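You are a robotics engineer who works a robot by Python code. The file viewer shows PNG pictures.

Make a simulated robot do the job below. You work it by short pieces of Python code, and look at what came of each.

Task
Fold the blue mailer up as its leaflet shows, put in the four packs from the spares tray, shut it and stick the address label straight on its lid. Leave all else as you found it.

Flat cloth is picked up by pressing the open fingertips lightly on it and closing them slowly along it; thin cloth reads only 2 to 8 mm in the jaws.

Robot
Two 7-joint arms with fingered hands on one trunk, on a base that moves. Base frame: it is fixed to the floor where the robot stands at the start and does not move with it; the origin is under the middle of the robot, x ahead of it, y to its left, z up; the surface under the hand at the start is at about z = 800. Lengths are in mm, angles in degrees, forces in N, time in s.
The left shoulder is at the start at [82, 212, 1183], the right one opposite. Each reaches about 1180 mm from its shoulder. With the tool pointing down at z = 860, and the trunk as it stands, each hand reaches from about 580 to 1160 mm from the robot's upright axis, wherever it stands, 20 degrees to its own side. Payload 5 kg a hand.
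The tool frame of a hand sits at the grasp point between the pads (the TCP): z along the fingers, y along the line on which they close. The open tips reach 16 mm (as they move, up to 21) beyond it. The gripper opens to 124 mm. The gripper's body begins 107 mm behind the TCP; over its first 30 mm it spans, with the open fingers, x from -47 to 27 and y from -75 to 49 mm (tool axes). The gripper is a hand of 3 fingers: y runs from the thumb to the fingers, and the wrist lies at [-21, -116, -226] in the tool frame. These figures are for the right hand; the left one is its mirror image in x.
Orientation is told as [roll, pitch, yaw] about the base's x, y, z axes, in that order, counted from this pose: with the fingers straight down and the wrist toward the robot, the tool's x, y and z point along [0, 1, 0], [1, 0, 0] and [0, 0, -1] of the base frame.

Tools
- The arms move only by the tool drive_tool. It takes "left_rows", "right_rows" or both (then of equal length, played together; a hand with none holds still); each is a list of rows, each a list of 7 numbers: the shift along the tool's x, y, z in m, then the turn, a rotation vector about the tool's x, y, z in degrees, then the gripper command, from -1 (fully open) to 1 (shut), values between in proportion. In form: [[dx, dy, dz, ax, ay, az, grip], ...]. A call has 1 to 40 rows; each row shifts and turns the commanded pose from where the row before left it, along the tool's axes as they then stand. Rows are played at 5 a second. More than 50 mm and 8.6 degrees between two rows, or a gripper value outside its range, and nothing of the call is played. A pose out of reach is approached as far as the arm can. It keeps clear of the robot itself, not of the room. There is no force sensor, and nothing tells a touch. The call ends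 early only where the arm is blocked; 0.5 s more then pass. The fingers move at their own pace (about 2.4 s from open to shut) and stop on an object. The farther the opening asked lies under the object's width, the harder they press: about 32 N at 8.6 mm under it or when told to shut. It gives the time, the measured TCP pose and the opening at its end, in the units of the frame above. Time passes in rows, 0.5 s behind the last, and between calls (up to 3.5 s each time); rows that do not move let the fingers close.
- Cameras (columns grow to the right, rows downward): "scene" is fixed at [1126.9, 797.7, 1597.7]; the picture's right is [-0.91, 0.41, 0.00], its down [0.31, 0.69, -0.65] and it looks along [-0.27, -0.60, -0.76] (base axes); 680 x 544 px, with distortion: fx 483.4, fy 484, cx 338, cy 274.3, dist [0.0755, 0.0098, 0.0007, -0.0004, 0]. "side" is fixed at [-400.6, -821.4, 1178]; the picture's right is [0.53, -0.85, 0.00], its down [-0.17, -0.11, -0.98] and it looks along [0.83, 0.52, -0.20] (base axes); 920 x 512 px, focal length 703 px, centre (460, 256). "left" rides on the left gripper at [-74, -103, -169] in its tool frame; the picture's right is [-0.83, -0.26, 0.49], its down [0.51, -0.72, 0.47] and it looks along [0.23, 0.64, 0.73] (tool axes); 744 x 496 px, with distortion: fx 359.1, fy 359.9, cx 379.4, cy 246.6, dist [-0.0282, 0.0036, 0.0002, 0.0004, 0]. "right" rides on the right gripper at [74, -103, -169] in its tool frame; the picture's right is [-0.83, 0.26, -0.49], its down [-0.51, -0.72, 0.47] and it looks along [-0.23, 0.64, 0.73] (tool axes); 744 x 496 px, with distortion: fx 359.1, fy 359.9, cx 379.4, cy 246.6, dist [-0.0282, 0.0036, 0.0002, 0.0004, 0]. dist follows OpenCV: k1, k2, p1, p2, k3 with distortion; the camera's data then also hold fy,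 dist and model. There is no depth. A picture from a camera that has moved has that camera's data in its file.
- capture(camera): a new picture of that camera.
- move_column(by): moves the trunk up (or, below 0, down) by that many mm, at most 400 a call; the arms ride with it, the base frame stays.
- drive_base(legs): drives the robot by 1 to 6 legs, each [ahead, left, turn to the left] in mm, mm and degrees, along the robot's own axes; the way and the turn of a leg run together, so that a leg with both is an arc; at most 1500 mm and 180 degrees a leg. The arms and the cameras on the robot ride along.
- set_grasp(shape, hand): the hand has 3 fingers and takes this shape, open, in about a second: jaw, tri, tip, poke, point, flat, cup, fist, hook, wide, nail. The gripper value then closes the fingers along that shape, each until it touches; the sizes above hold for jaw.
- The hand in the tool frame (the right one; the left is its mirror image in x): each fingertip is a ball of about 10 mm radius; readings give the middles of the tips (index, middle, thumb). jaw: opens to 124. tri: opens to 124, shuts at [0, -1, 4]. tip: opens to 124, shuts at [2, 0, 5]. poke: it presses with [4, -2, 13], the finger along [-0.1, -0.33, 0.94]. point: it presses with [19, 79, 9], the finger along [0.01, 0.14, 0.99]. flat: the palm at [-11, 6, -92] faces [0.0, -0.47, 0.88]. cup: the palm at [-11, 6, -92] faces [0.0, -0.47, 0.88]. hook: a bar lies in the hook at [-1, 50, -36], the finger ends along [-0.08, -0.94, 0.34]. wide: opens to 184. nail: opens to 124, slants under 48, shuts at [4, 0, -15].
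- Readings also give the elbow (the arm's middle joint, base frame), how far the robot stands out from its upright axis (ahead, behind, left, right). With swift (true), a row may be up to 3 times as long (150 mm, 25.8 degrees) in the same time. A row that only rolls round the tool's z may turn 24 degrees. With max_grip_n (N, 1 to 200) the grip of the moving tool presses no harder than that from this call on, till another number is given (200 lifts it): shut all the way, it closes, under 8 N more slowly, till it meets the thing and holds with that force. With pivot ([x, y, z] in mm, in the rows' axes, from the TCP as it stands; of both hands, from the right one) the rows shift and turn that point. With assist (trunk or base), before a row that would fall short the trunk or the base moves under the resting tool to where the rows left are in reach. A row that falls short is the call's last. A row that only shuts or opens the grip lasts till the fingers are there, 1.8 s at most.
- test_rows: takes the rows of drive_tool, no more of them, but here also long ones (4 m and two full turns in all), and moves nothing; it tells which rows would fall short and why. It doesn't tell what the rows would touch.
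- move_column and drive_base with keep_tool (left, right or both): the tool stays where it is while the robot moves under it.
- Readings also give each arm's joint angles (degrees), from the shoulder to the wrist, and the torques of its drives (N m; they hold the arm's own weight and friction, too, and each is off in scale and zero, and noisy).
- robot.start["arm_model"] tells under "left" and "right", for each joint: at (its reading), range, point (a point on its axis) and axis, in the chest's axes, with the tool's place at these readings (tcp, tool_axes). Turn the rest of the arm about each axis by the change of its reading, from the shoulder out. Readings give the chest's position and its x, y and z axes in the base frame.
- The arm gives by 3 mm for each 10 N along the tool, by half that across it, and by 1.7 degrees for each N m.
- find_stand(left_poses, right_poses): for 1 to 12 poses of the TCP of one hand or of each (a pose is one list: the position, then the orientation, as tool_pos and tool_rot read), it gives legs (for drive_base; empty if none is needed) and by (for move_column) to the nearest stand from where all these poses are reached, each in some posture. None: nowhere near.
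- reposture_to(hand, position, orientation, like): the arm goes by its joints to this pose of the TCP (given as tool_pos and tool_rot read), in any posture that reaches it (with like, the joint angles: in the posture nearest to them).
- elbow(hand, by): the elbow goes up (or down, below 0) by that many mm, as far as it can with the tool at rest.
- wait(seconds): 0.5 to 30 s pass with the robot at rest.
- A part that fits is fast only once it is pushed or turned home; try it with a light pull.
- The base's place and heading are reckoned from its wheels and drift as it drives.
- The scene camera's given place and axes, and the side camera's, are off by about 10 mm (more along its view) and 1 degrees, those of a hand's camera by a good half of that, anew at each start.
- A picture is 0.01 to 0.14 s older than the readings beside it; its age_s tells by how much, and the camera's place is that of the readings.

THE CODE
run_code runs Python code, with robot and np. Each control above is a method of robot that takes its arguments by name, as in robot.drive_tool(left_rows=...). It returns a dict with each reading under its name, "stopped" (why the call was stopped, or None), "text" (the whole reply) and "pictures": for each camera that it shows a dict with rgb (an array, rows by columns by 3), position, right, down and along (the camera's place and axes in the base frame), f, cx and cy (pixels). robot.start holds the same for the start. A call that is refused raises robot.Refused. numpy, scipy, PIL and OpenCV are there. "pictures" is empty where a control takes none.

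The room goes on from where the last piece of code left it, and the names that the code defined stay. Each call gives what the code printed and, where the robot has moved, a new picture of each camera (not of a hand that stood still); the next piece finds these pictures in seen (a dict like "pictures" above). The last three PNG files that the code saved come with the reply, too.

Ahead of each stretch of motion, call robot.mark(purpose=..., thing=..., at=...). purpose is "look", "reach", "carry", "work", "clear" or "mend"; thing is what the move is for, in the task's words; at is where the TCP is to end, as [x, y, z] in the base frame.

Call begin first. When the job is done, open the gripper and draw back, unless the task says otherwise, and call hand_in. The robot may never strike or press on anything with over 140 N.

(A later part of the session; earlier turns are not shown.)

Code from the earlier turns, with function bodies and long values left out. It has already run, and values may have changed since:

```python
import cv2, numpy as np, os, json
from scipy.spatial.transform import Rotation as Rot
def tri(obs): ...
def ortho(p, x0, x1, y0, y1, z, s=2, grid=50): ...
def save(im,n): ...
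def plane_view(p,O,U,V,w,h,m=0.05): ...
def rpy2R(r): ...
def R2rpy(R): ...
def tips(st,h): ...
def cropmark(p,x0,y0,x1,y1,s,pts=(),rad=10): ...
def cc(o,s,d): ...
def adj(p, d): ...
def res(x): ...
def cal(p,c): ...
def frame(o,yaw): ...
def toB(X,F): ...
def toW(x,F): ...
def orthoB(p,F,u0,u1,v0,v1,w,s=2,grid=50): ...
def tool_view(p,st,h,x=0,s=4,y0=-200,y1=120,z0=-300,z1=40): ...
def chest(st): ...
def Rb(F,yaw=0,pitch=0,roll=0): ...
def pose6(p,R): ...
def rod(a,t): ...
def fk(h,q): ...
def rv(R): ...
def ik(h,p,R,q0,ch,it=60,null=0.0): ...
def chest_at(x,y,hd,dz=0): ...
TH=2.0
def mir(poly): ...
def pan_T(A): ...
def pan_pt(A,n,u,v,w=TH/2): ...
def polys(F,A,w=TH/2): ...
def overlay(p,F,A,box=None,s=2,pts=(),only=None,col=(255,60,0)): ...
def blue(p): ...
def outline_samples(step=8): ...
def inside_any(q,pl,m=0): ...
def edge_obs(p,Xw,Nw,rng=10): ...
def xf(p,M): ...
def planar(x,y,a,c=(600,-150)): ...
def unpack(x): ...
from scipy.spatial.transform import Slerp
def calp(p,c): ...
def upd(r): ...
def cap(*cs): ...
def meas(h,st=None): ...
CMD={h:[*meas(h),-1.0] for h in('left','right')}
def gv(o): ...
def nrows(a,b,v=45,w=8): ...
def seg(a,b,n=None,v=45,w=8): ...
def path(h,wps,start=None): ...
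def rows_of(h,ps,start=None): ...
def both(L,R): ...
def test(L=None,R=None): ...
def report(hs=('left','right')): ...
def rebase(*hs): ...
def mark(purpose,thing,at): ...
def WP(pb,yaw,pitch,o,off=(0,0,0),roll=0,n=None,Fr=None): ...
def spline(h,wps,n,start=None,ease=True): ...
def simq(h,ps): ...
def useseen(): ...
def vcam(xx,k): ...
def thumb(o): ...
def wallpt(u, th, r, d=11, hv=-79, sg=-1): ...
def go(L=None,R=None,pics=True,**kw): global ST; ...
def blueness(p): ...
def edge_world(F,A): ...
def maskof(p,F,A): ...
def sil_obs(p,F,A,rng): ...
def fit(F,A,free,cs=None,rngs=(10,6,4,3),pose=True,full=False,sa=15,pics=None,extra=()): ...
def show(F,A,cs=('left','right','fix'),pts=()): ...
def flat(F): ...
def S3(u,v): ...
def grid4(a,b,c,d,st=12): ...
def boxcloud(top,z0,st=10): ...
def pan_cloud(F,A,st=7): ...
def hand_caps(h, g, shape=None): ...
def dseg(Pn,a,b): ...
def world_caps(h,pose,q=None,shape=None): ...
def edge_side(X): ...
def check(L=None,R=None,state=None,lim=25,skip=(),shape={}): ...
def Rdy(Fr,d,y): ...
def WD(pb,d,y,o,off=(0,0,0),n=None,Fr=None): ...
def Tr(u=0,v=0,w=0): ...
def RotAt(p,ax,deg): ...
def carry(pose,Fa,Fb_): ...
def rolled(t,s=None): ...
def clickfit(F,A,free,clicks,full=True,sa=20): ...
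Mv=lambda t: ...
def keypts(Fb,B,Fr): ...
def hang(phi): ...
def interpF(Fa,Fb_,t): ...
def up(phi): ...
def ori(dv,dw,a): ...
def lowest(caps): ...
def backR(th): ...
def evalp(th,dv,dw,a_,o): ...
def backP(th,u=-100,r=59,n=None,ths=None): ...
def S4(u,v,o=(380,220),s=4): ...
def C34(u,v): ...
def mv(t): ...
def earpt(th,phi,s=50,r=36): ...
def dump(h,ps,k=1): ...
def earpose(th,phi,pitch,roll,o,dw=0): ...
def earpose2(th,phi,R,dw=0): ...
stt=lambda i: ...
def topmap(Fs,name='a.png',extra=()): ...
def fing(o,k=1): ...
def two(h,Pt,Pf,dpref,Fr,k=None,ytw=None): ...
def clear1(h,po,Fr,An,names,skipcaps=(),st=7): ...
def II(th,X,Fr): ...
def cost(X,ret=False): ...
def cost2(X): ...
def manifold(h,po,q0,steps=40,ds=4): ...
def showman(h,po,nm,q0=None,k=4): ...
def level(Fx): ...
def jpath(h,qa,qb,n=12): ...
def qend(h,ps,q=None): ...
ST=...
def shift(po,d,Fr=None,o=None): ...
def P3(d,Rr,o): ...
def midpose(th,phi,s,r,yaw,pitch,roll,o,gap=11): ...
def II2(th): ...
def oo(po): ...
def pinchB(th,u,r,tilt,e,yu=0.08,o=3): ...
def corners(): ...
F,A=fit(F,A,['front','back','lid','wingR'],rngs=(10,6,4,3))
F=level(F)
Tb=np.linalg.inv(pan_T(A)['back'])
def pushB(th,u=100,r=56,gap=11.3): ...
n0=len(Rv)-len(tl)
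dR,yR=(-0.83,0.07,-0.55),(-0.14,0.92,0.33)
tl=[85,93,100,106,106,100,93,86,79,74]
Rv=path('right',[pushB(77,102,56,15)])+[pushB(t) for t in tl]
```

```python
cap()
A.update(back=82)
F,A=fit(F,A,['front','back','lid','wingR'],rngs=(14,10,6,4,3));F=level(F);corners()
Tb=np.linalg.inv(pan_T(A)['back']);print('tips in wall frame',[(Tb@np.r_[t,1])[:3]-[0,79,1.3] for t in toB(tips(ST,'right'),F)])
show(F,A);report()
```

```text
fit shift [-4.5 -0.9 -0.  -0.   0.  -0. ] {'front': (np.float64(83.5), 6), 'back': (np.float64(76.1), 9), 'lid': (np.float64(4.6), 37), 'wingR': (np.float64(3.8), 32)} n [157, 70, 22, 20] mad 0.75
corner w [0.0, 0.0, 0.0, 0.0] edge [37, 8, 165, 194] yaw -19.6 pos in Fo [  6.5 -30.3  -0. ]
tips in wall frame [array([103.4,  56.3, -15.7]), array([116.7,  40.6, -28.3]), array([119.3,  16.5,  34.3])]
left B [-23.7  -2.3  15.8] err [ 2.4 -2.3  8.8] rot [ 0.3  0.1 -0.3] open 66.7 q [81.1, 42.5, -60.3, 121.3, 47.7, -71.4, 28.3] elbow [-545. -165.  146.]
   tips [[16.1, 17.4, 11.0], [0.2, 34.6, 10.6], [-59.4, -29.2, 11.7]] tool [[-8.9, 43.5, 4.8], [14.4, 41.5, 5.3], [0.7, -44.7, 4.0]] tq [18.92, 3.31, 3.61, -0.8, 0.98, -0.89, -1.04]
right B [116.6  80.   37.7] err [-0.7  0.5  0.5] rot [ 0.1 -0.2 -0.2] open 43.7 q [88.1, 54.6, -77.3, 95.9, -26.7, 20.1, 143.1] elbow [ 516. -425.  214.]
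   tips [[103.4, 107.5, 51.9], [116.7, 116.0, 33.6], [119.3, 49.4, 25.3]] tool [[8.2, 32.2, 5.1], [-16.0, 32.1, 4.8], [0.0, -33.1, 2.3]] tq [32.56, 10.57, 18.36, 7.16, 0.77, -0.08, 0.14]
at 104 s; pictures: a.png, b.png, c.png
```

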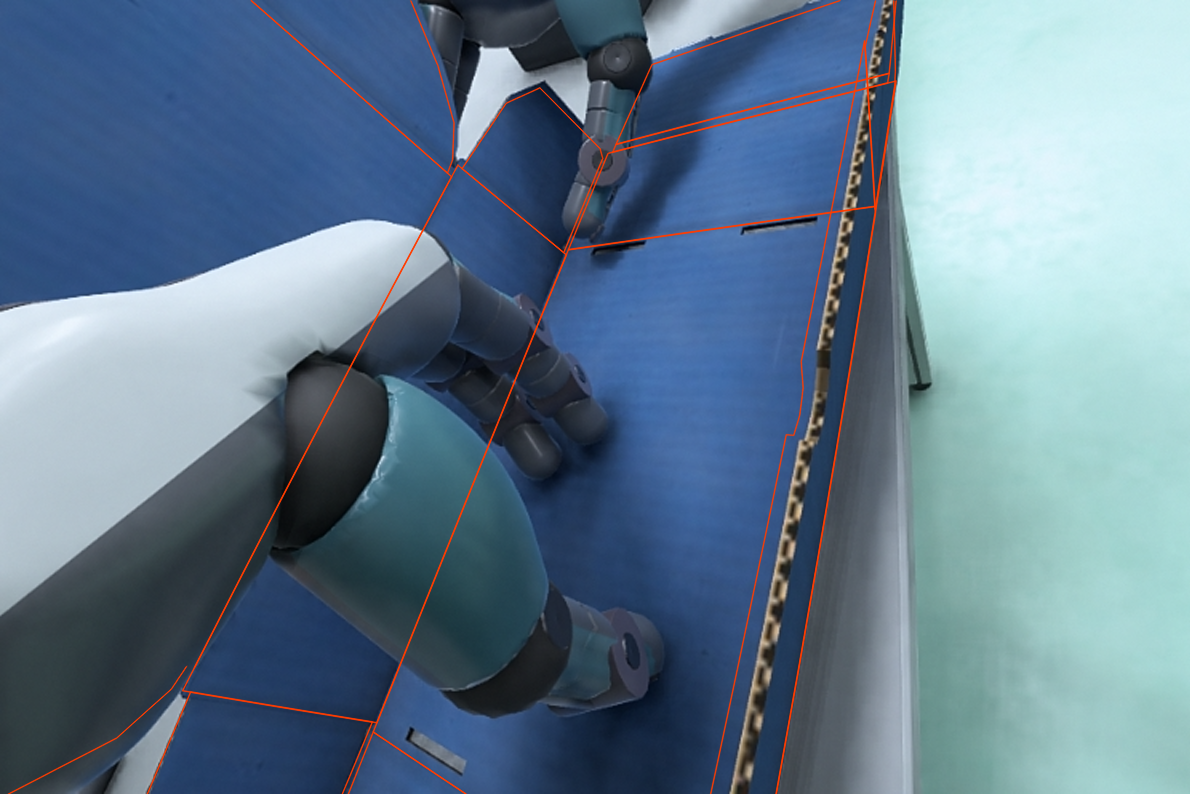

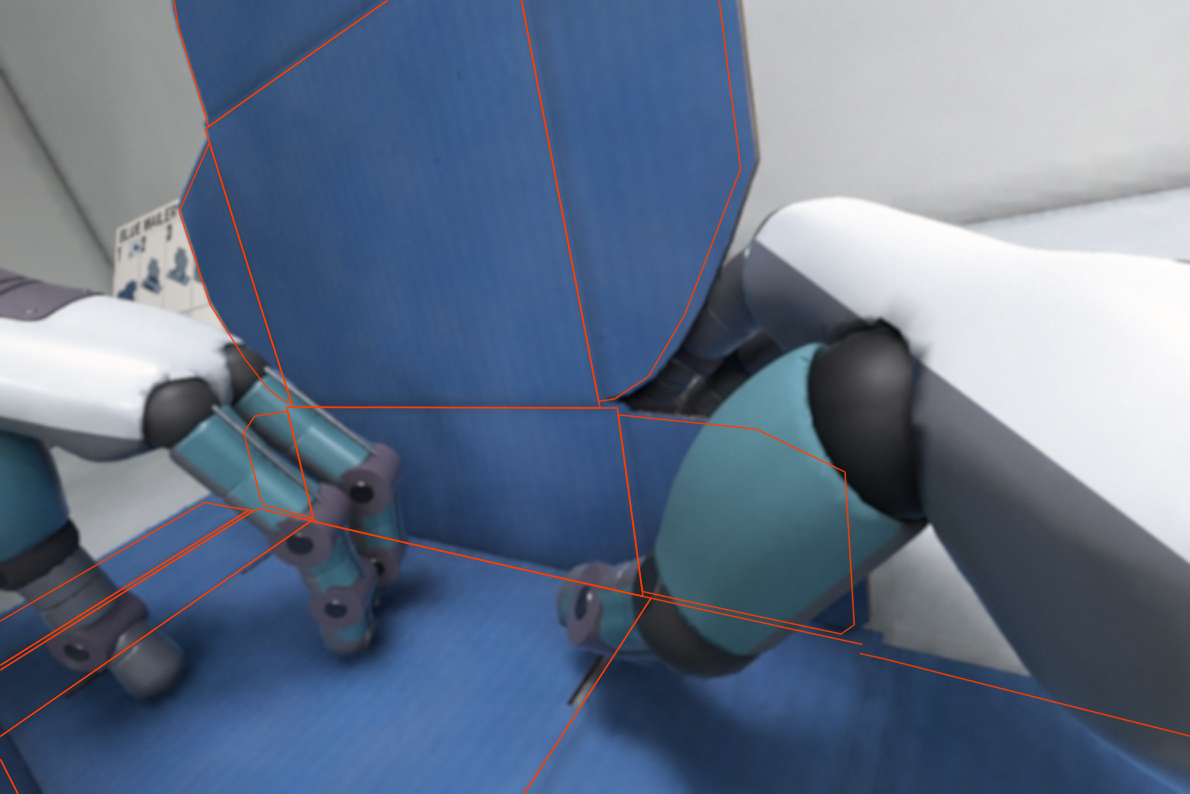

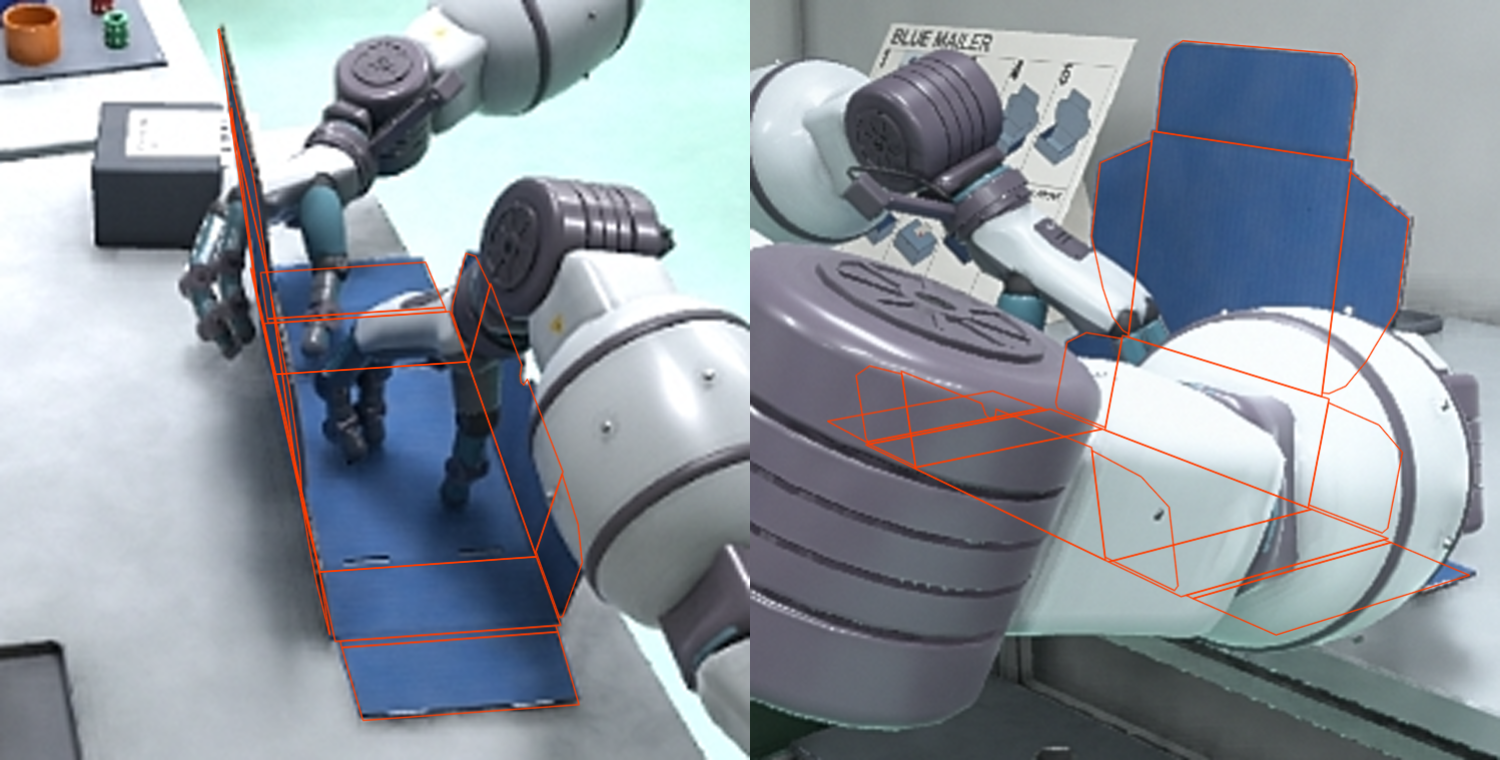

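```python
F=F@Tr(3.5,0.7,0);A.update(front=80,back=78,lid=2.5,wingR=2)
def earball(name,phi,s,r,gap=-11.3,An=None):
    An=dict(An or A);An[name]=phi;su=1 if name[-1]=='R' else -1;sv=1 if name[3]=='B' else -1
    return (pan_T(An)[name]@[su*(119+s),sv*(79+r),TH/2+gap,1])[:3]
dR,yR=(-0.78,0.07,-0.62),(-0.1,0.95,0.24)
def eb(phi,s=54,r=44,gap=-11.3): return WD(earball('earBR',phi,s,r,gap),dR,yR,44,off=fing(44,0))
ph=[0,0,15,33,52,71,90,108,124,124,108,90,72]
Rv=[eb(0,20,48,-19),eb(0,50,45,-16)]+[eb(p) for p in ph[2:]]
print([nrows(a,b,49,8.5) for a,b in zip([tuple(CMD['right'])]+Rv,Rv)]);dump(0,Rv)
check(None,Rv,lambda i:(F,dict(A,earBR=ph[i])))
```

```text
[1, 1, 1, 1, 1, 1, 1, 1, 1, 1, 1, 1, 1]
0 [151.1  79.   32.9] d [-78.   7. -62.] y [-10.  96.  24.] g 0.29
1 [181.1  75.5  30.6] d [-78.   7. -62.] y [-10.  96.  24.] g 0.29
2 [186.1  56.6  33.5] d [-78.   7. -62.] y [-10.  96.  24.] g 0.29
3 [182.5  40.1  37. ] d [-78.   7. -62.] y [-10.  96.  24.] g 0.29
4 [173.2  24.8  40.3] d [-78.   7. -62.] y [-10.  96.  24.] g 0.29
5 [159.3  13.2  42.8] d [-78.   7. -62.] y [-10.  96.  24.] g 0.29
6 [142.4   6.8  44.1] d [-78.   7. -62.] y [-10.  96.  24.] g 0.29
7 [125.1   5.9  44.3] d [-78.   7. -62.] y [-10.  96.  24.] g 0.29
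8 [110.2   9.6  43.5] d [-78.   7. -62.] y [-10.  96.  24.] g 0.29
9 [110.2   9.6  43.5] d [-78.   7. -62.] y [-10.  96.  24.] g 0.29
10 [125.1   5.9  44.3] d [-78.   7. -62.] y [-10.  96.  24.] g 0.29
11 [142.4   6.8  44.1] d [-78.   7. -62.] y [-10.  96.  24.] g 0.29
12 [158.5  12.8  42.9] d [-78.   7. -62.] y [-10.  96.  24.] g 0.29
  near ('left', 'idx', 'base') -7.4 row 0
  near ('left', 'idx', 'table') -6.4 row 0
  near ('left', 'mid', 'base') -6.0 row 0
  near ('left', 'mid', 'table') -6.4 row 0
  near ('left', 'thb', 'base') -6.6 row 0
  near ('left', 'thb', 'table') -6.4 row 0
  near ('right', 'palm', 'disp') 20.5 row 1
  near ('right', 'palm', 'label') 18.4 row 1
  near ('right', 'idx', 'earBR') 2.0 row 2
  joints {'right': (14, 8, array([101.,  63., -95., 110., -35.,   8., 158.]))} {'left': array([ 81.,  42., -60., 121.,  48., -71.,  28.]), 'right': array([ 96.,  65., -88., 106., -32.,  15., 154.])}
at 104 s; pictures: none, as the robot has not moved
```

```python
Rv=Rv[:12]+[shift(Rv[11],(22,-12,0)),shift(Rv[11],(46,-34,0))]
mark('work','blue mailer: fold the right-back ear in',Rv[9][0])
go(None,Rv)
```

```text
t 107.0
left B [-29.   -3.6  16.1] err [ 0.6 -2.8  9.1] rot [ 0.4  0.  -0.7] open 66.1 q [81.2, 42.5, -60.3, 121.4, 48.1, -71.4, 27.9] elbow [-551. -165.  148.]
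   tips [[9.0, 14.8, 11.4], [-4.6, 34.8, 11.7], [-64.9, -30.2, 11.9]] tool [[-8.6, 41.3, 4.8], [15.5, 42.7, 4.6], [0.7, -44.7, 4.0]] tq [19.55, 4.7, 3.74, -1.93, 0.36, -1.13, -0.93]
right B [188.6 -27.2  45.6] err [0.2 0.  1.5] rot [ 0.1 -0.   0.1] open 44.4 q [96.5, 71.1, -89.9, 109.5, -23.7, 16.8, 144.4] elbow [ 564. -527.  295.]
   tips [[176.2, 1.8, 57.0], [191.3, 8.2, 38.5], [190.3, -59.0, 36.2]] tool [[8.7, 32.0, 4.6], [-16.0, 32.1, 4.8], [0.0, -33.1, 2.3]] tq [25.91, 10.6, 17.35, 4.88, 0.65, -0.01, 0.24]
at 107 s; pictures: scene, right, side
```

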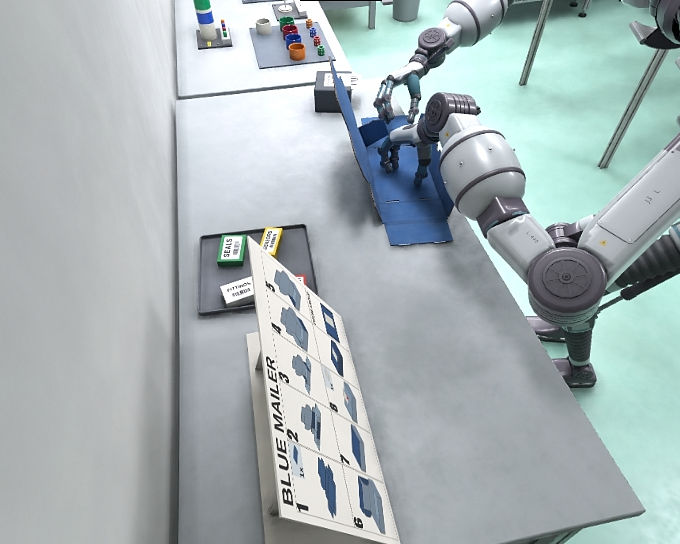

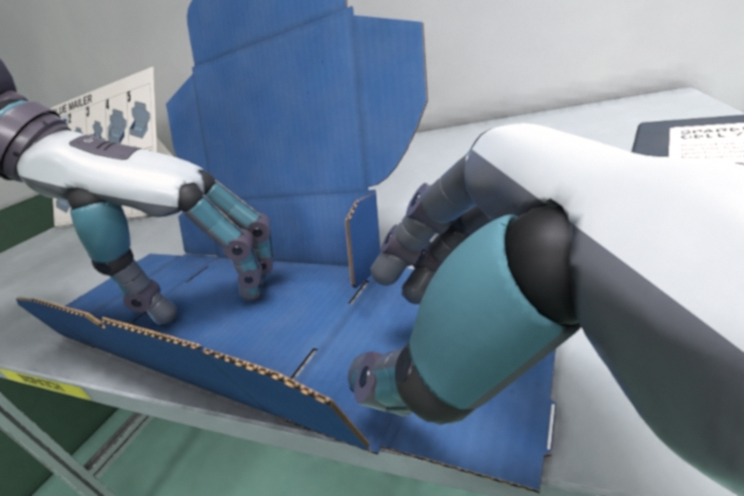

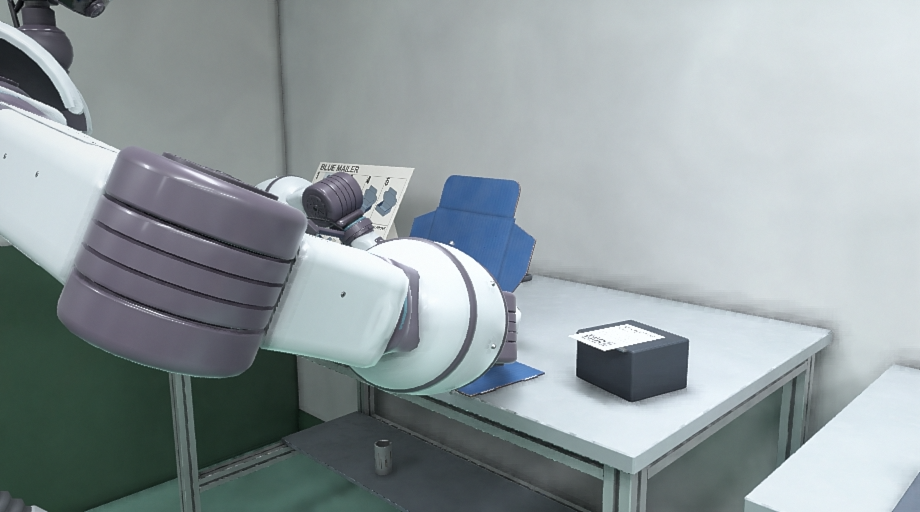

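```python
cap()
A.update(earBR=78)
show(F,A)
```

```text
at 107 s; pictures: a.png, b.png, c.png
```

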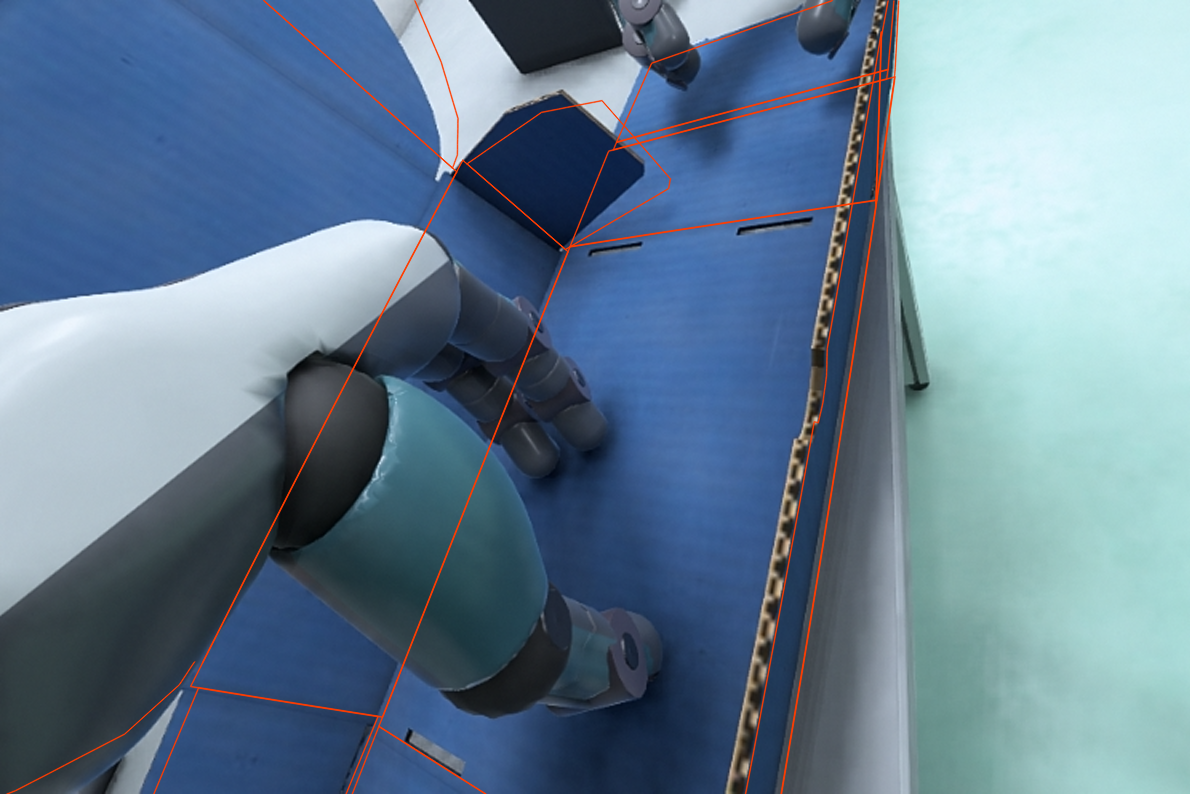

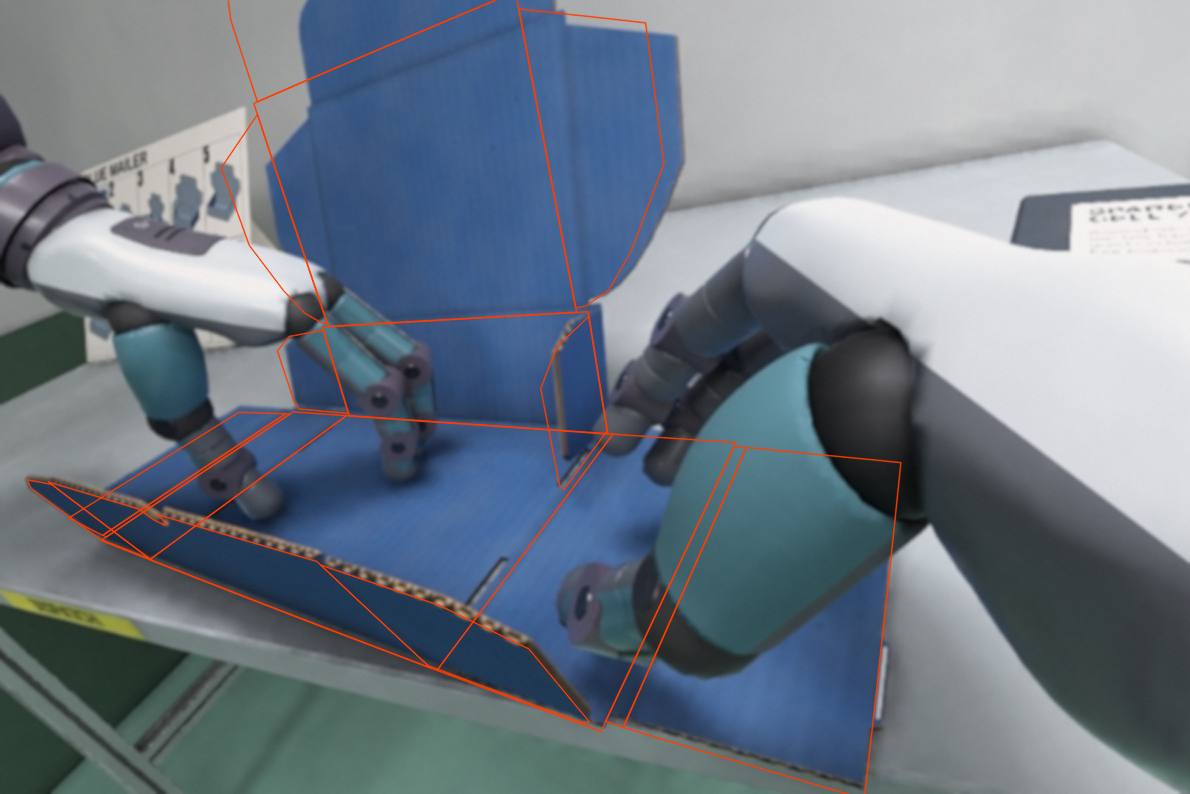

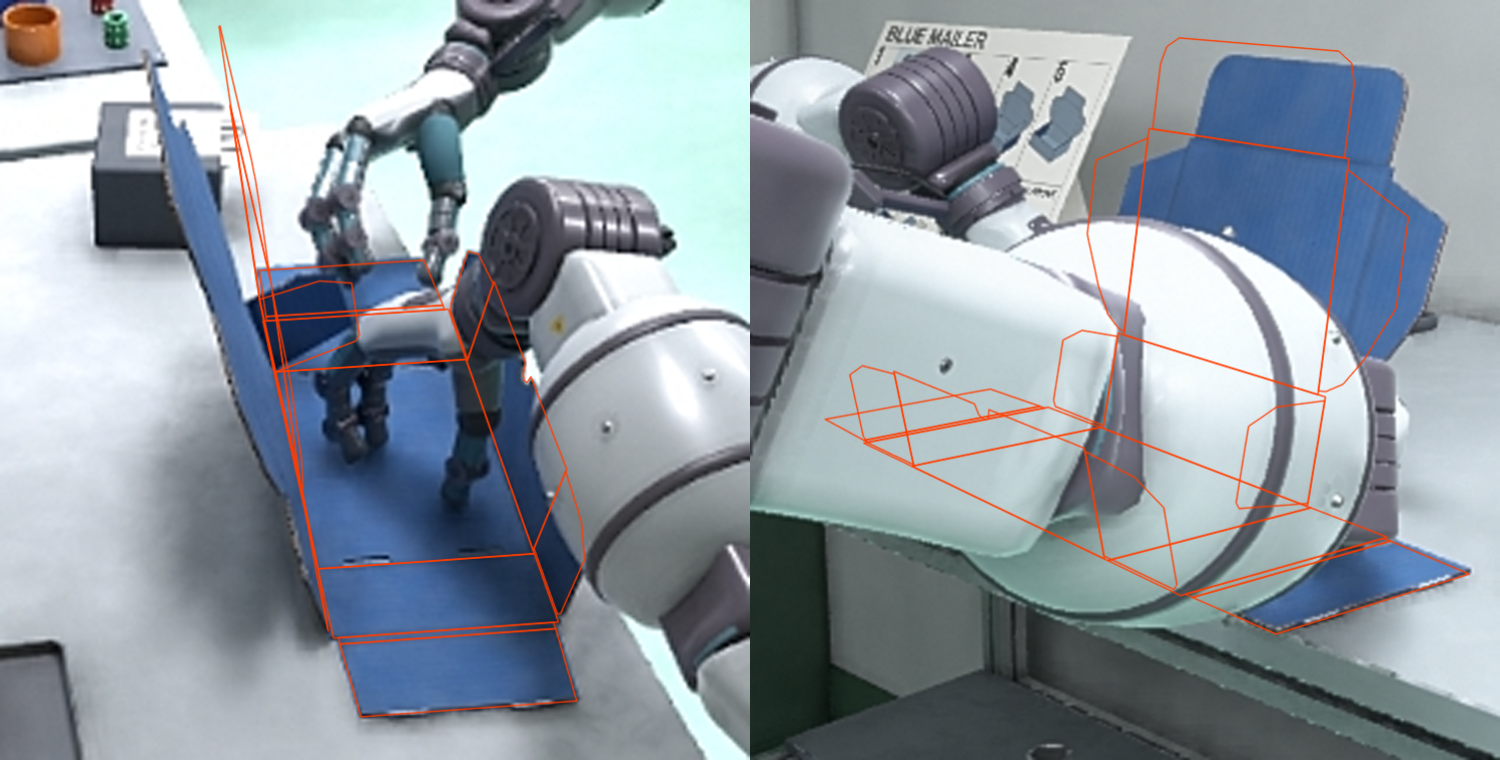

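```python
s=1.6
cl=[('right','back',119,151.5,(600/s,306/s)),('right','wingR',175.5,276,(679/s,36/s)),('right','wingR',175.5,219,(684/s,165/s)),('right','lid',-111.5,306,(310/s,108/s)),('right','earBR',194,85,(564/s,455/s)),('right','earBR',194,133,(556/s,352/s)),
('left','earBR',194,133,(561/s,93/s)),('left','earBR',194,85,(645/s,165/s)),('left','base',116,55,(590/s,252/s)),('left','base',116,-55,(812/s,221/s)),('left','base',-116,55,(410/s,735/s)),('left','lid',111.5,153,(440/s,178/s))]
A.update(back=68,earBR=75)
F,A=clickfit(F,A,['back','lid','earBR','wingR'],cl,full=False);F=level(F);corners()
F,A=fit(F,A,['front','back','lid','earBR','wingR','tuck'],rngs=(4,3),pose=False);F=level(F)
show(F,A)
```

```text
click [-1.   4.5  0.  -0.   0.  -0.3] {'back': np.float64(68.9), 'lid': np.float64(1.7), 'earBR': np.float64(76.4), 'wingR': np.float64(1.2)} [0.5 1.8 1.1 0.1 0.5 0.9 1.1 1.5 2.5 5.9 4.5 1.8]
corner w [0.0, 0.0, 0.0, 0.0] edge [42, 13, 169, 199] yaw -19.9 pos in Fo [  8.  -24.7  -0. ]
fit shift [ 0. -0.  0.  0. -0.  0.] {'front': (np.float64(79.2), 5), 'back': (np.float64(69.1), 7), 'lid': (np.float64(2.6), 17), 'earBR': (np.float64(78.0), 20), 'wingR': (np.float64(4.1), 36), 'tuck': (np.float64(0.3), 57)} n [99, 77, 21, 61] mad 0.65
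at 107 s; pictures: a.png, b.png, c.png
```

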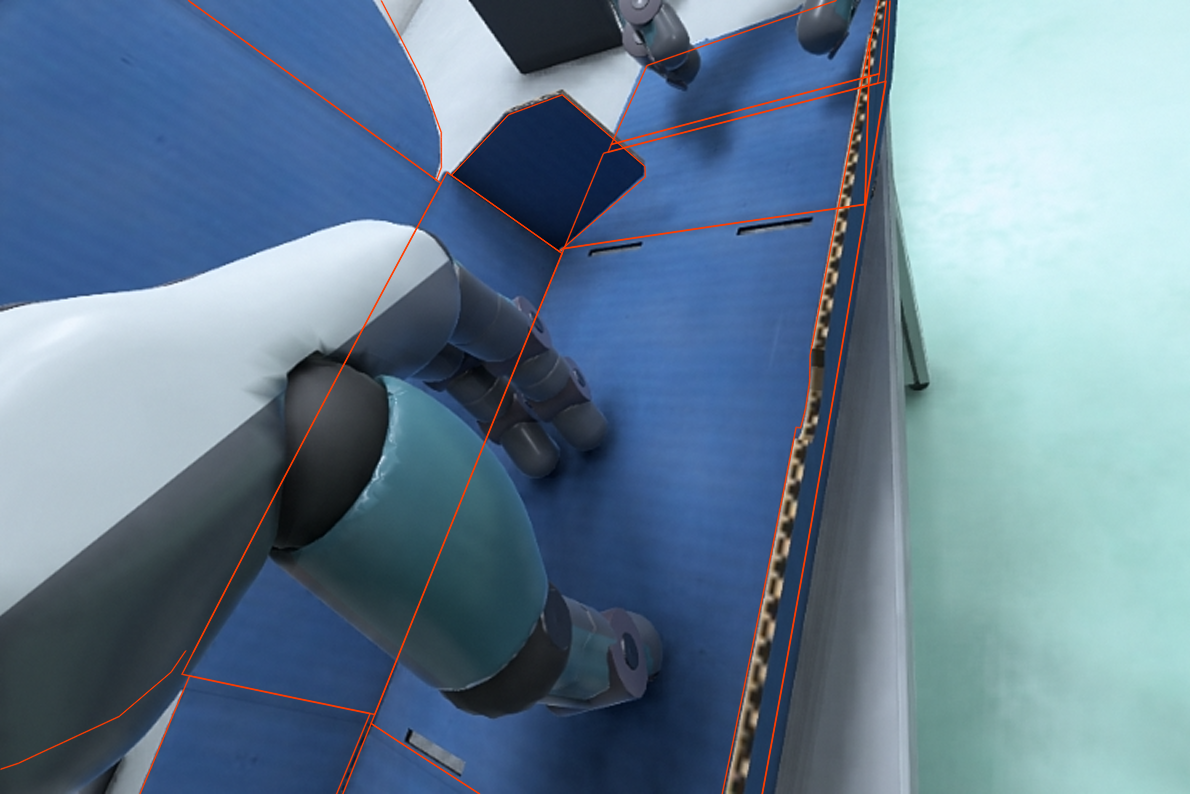

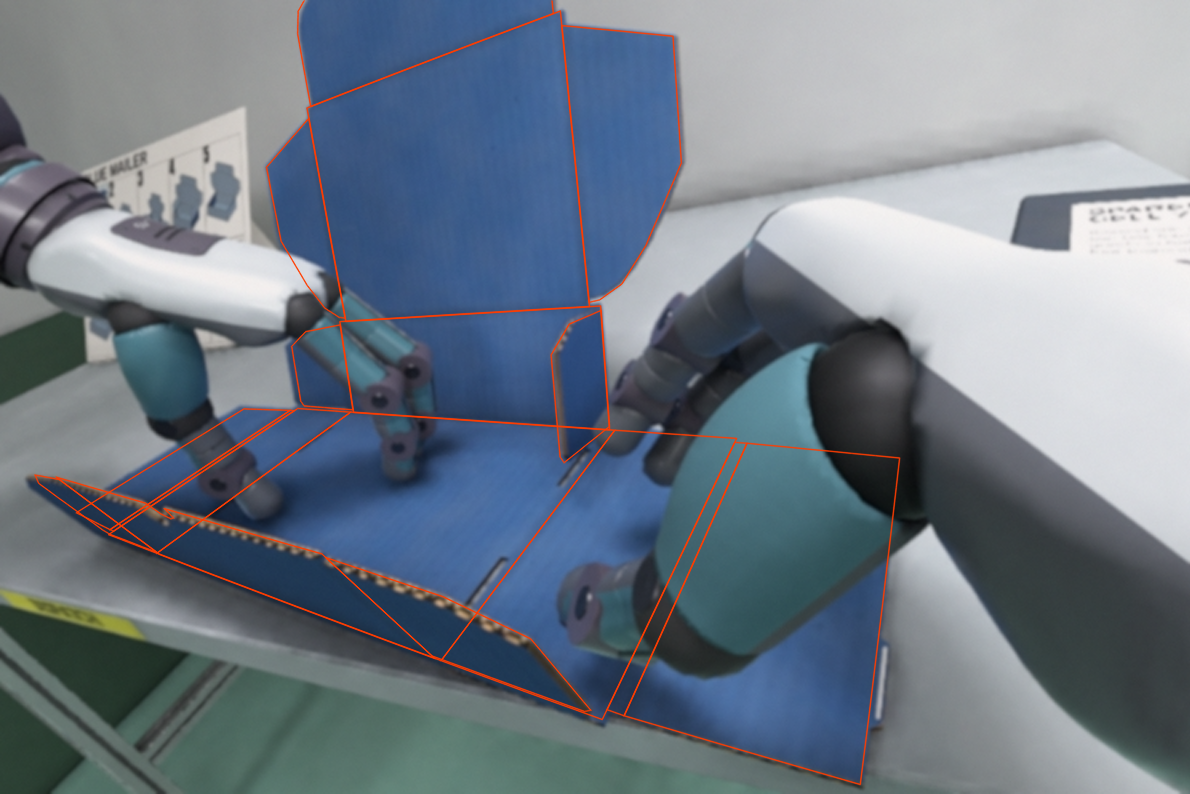

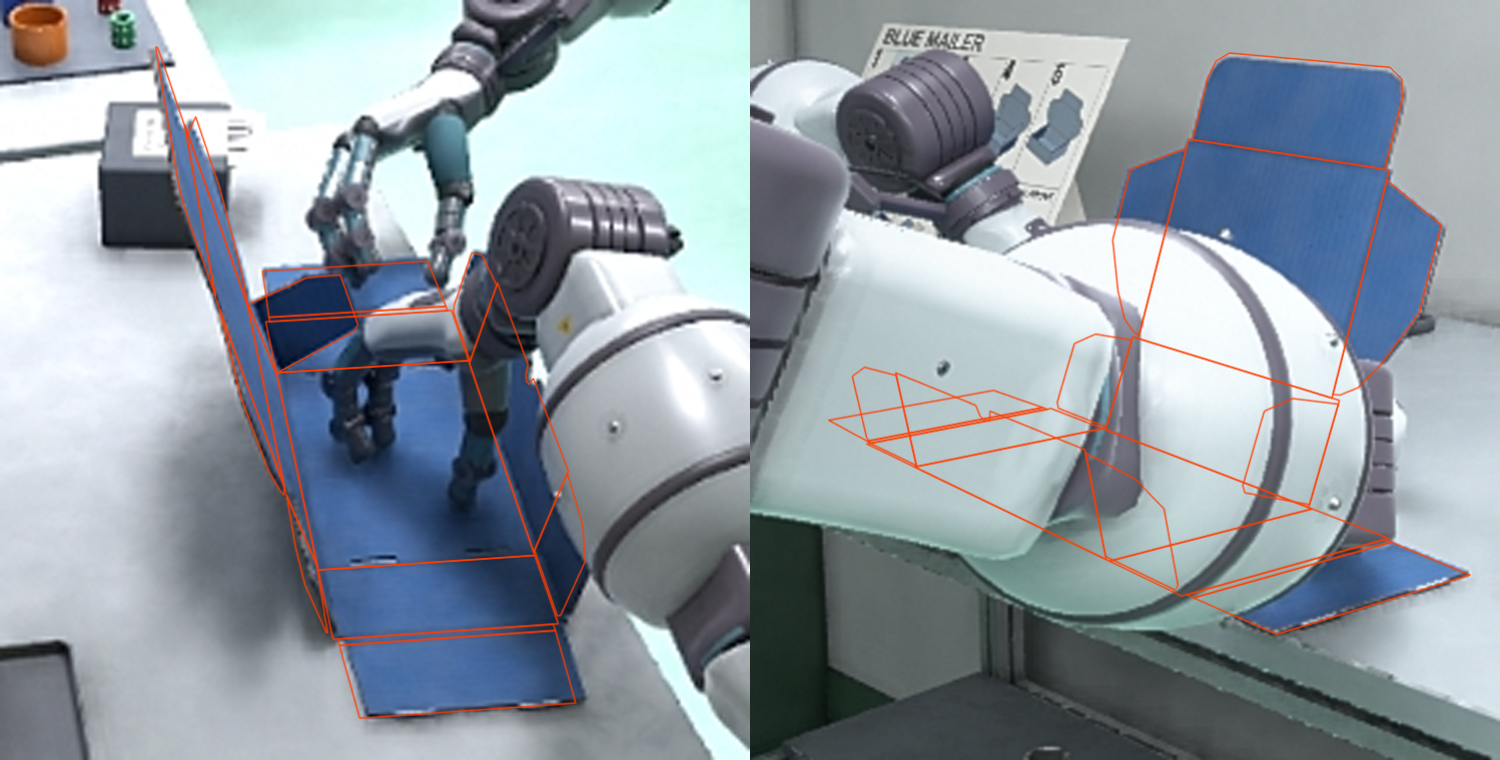

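```python
F=F@Tr(0.5,-2,0)
def touch(h,Rr,o,name,An,uv,side=-1,Fr=None,off=None,extra=0,caps=None):
    """hand with the point off (tool) over panel point uv, pushed along the panel's normal till it just touches that face"""
    Fr=F if Fr is None else Fr;Tp=Fr@pan_T(An)[name];n=Tp[:3,2]*side
    off=np.array([-3.75*(1 if h=='right' else -1),9.5+o/2,4.5]) if off is None else np.array(off,float)
    p0=(Tp@[uv[0],uv[1],TH/2,1])[:3]-Rr@off;cl=pan_cloud(Fr,An,3)[name]
    def gap(t): return min(dseg(cl,a,b)-r for i,(nm,a,b,r) in enumerate(world_caps(h,(p0+n*t,Rr,gv(o)))) if caps is None or i in caps)-TH/2
    t=60.
    while t>0:
        g=gap(t)
        if g<0.15: break
        t-=max(g*0.9,0.15)
    return (p0+n*(t-extra),Rr,gv(o))
def ef(phi,yaw,s=52,r=34,extra=0,th=80): return touch('right',Rb(F,yaw,34,0),6,'earFR',dict(A,front=th,earFR=phi),(119+s,-79-r),extra=extra)
ph=[16,35,54,73,92,110,124,134,134,116,96]
sweep=[ef(p,46+p*0.2,r=34-max(0,p-80)*0.12) for p in ph]
e0=ef(0,46,extra=-9)
Rv=spline('right',[(toW((236,-62,52),F),Slerp([0,1],Rot.from_matrix([CMD['right'][1],e0[1]]))(0.45).as_matrix(),gv(24)),shift(e0,(56,-14,6),o=8),shift(e0,(22,-8,2)),e0],7)
n0=len(Rv);Rv+=sweep
print([nrows(a,b,49,8.5) for a,b in zip([tuple(CMD['right'])]+Rv,Rv)]);dump(0,Rv)
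check(None,Rv,lambda i:(F,dict(A,earFR=([0]*n0+ph)[i])))
```

```text
[1, 1, 1, 1, 1, 1, 1, 1, 1, 1, 1, 1, 1, 1, 1, 1, 1, 1, 1, 1]
0 [203.  -33.2  47.6] d [-75.   9. -66.] y [-15.  94.  29.] g 0.36
1 [218.3 -40.9  50.4] d [-70.  11. -70.] y [-21.  91.  36.] g 0.45
2 [231.3 -53.   51.8] d [-65.  15. -75.] y [-28.  87.  42.] g 0.55
3 [238.8 -71.4  51.3] d [-59.  20. -78.] y [-35.  81.  47.] g 0.65
4 [ 243.9 -100.4   46.1] d [-52.  26. -81.] y [-43.  74.  52.] g 0.72
5 [ 243.7 -128.9   38.4] d [-46.  32. -83.] y [-51.  66.  55.] g 0.79
6 [ 235.7 -145.2   31.7] d [-41.  38. -83.] y [-59.  59.  56.] g 0.86
7 [ 204.6 -141.4   27.4] d [-40.  39. -83.] y [-60.  58.  56.] g 0.9
8 [ 177.7 -132.2   24.9] d [-40.  39. -83.] y [-60.  58.  56.] g 0.9
9 [ 183.2 -105.8   29.5] d [-42.  37. -83.] y [-63.  54.  56.] g 0.9
10 [182.2 -83.9  33.3] d [-45.  34. -83.] y [-66.  50.  56.] g 0.9
11 [173.  -64.2  36.7] d [-47.  31. -83.] y [-69.  45.  56.] g 0.9
12 [162.  -51.1  38.9] d [-49.  27. -83.] y [-72.  41.  56.] g 0.9
13 [147.8 -41.7  39. ] d [-50.  24. -83.] y [-75.  36.  56.] g 0.9
14 [132.1 -37.2  37.5] d [-52.  21. -83.] y [-77.  31.  56.] g 0.9
15 [119.  -37.2  35.6] d [-53.  18. -83.] y [-78.  27.  56.] g 0.9
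16 [109.9 -39.3  34. ] d [-53.  17. -83.] y [-79.  25.  56.] g 0.9
17 [109.9 -39.3  34. ] d [-53.  17. -83.] y [-79.  25.  56.] g 0.9
18 [126.5 -36.8  36.7] d [-52.  20. -83.] y [-78.  29.  56.] g 0.9
19 [144.5 -40.3  38.7] d [-51.  23. -83.] y [-75.  35.  56.] g 0.9
  near ('left', 'idx', 'base') -6.3 row 0
  near ('left', 'idx', 'table') -6.4 row 0
  near ('left', 'mid', 'base') -5.8 row 0
  near ('left', 'mid', 'table') -6.4 row 0
  near ('left', 'thb', 'base') -6.5 row 0
  near ('left', 'thb', 'table') -6.4 row 0
  near ('right', 'mid', 'earFR') 0.4 row 9
  near ('right', 'idx', 'earFR') 1.2 row 12
  joints {'right': (17, 8, array([ 79.,  81., -77., 127., -22.,   8.,  86.]))} {'left': array([ 81.,  42., -60., 121.,  48., -71.,  28.]), 'right': array([ 94.,  66., -83., 109., -31.,  32.,  95.])}
at 107 s; pictures: none, as the robot has not moved
```

```python
Rv+=[shift(Rv[-1],(16,-4,8))]
mark('work','blue mailer: fold the right-front ear in',Rv[-4][0])
go(None,Rv)
```

```text
t 111.7
left B [-28.2  -6.   16.1] err [ 0.9 -2.6  9.1] rot [ 0.1 -0.  -0.6] open 67.1 q [81.2, 42.6, -60.2, 121.4, 48.3, -71.2, 28.0] elbow [-549. -170.  146.]
   tips [[10.9, 14.9, 11.5], [-3.4, 32.9, 11.9], [-64.0, -32.9, 12.0]] tool [[-7.5, 43.7, 4.7], [15.5, 43.5, 4.3], [0.7, -44.7, 4.0]] tq [19.98, 4.73, 4.09, -1.7, 0.26, -1.27, -1.13]
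right B [160.6 -45.   46.7] err [ 0.1 -0.7  0. ] rot [ 0.2  0.1 -0.1] open 7.0 q [94.6, 67.8, -83.0, 108.7, -29.2, 33.5, 93.6] elbow [ 560. -503.  281.]
   tips [[145.3, -48.1, 49.9], [153.9, -25.1, 49.0], [170.3, -48.8, 36.2]] tool [[9.3, 12.2, 4.4], [-15.2, 13.2, 6.2], [-0.6, -14.5, 2.9]] tq [27.26, 10.87, 17.23, 4.77, 1.15, 0.02, 0.44]
at 112 s; pictures: scene, right, side
```

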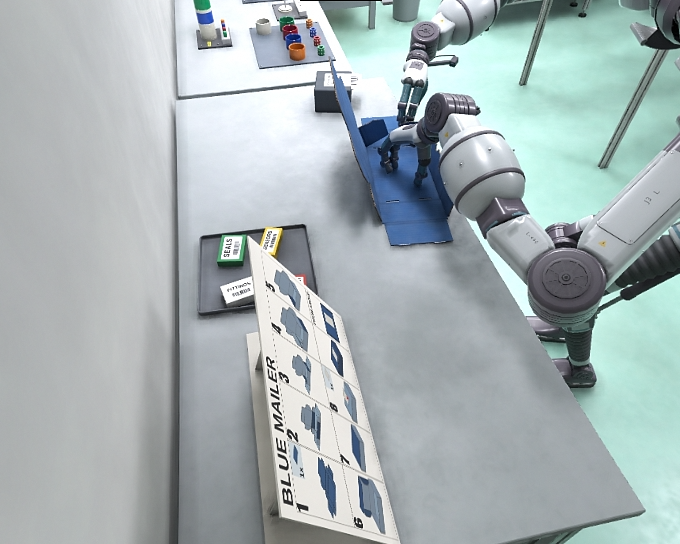

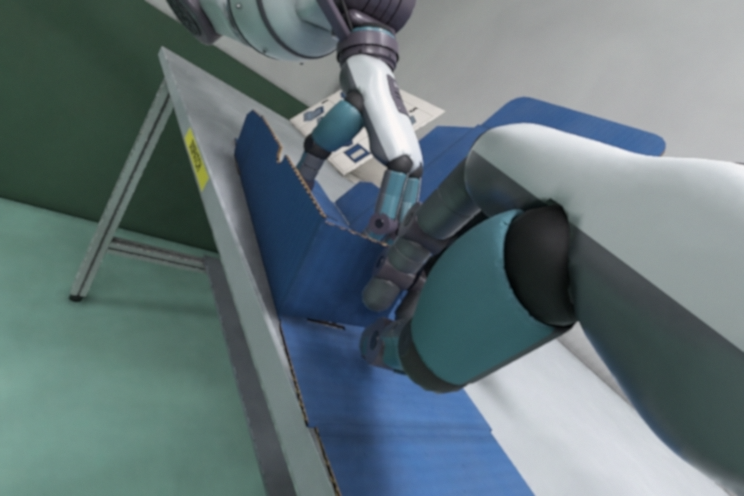

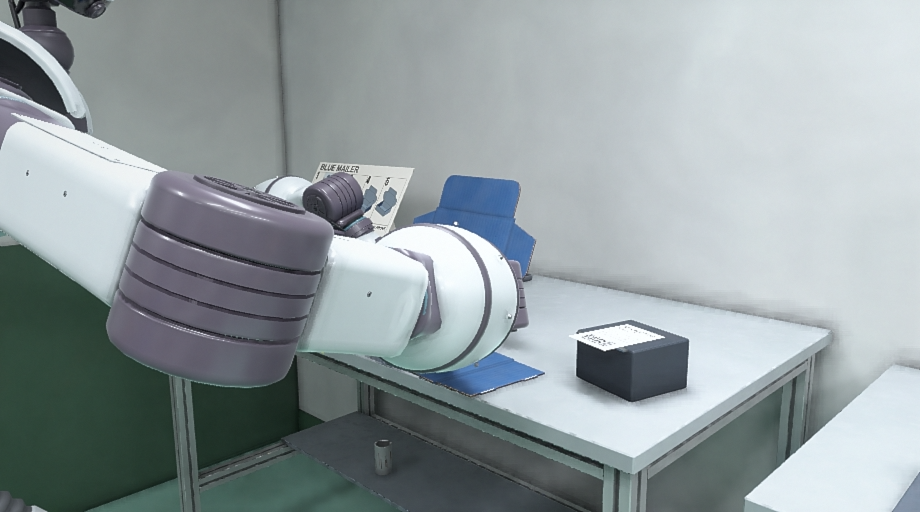

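```python
cap()
A.update(earFR=82)
F,A=fit(F,A,['front','back','lid','earBR','earFR'],rngs=(8,5,3),pose=False);F=level(F)
show(F,A)
```

```text
fit shift [-0.  -0.  -0.  -0.  -0.   0.7] {'front': (np.float64(79.4), 21), 'back': (np.float64(70.8), 1), 'lid': (np.float64(-1.0), 16), 'earBR': (np.float64(77.2), 12), 'earFR': (np.float64(86.6), 1)} n [107, 86, 22, 105] mad 0.58
at 112 s; pictures: a.png, b.png, c.png
```

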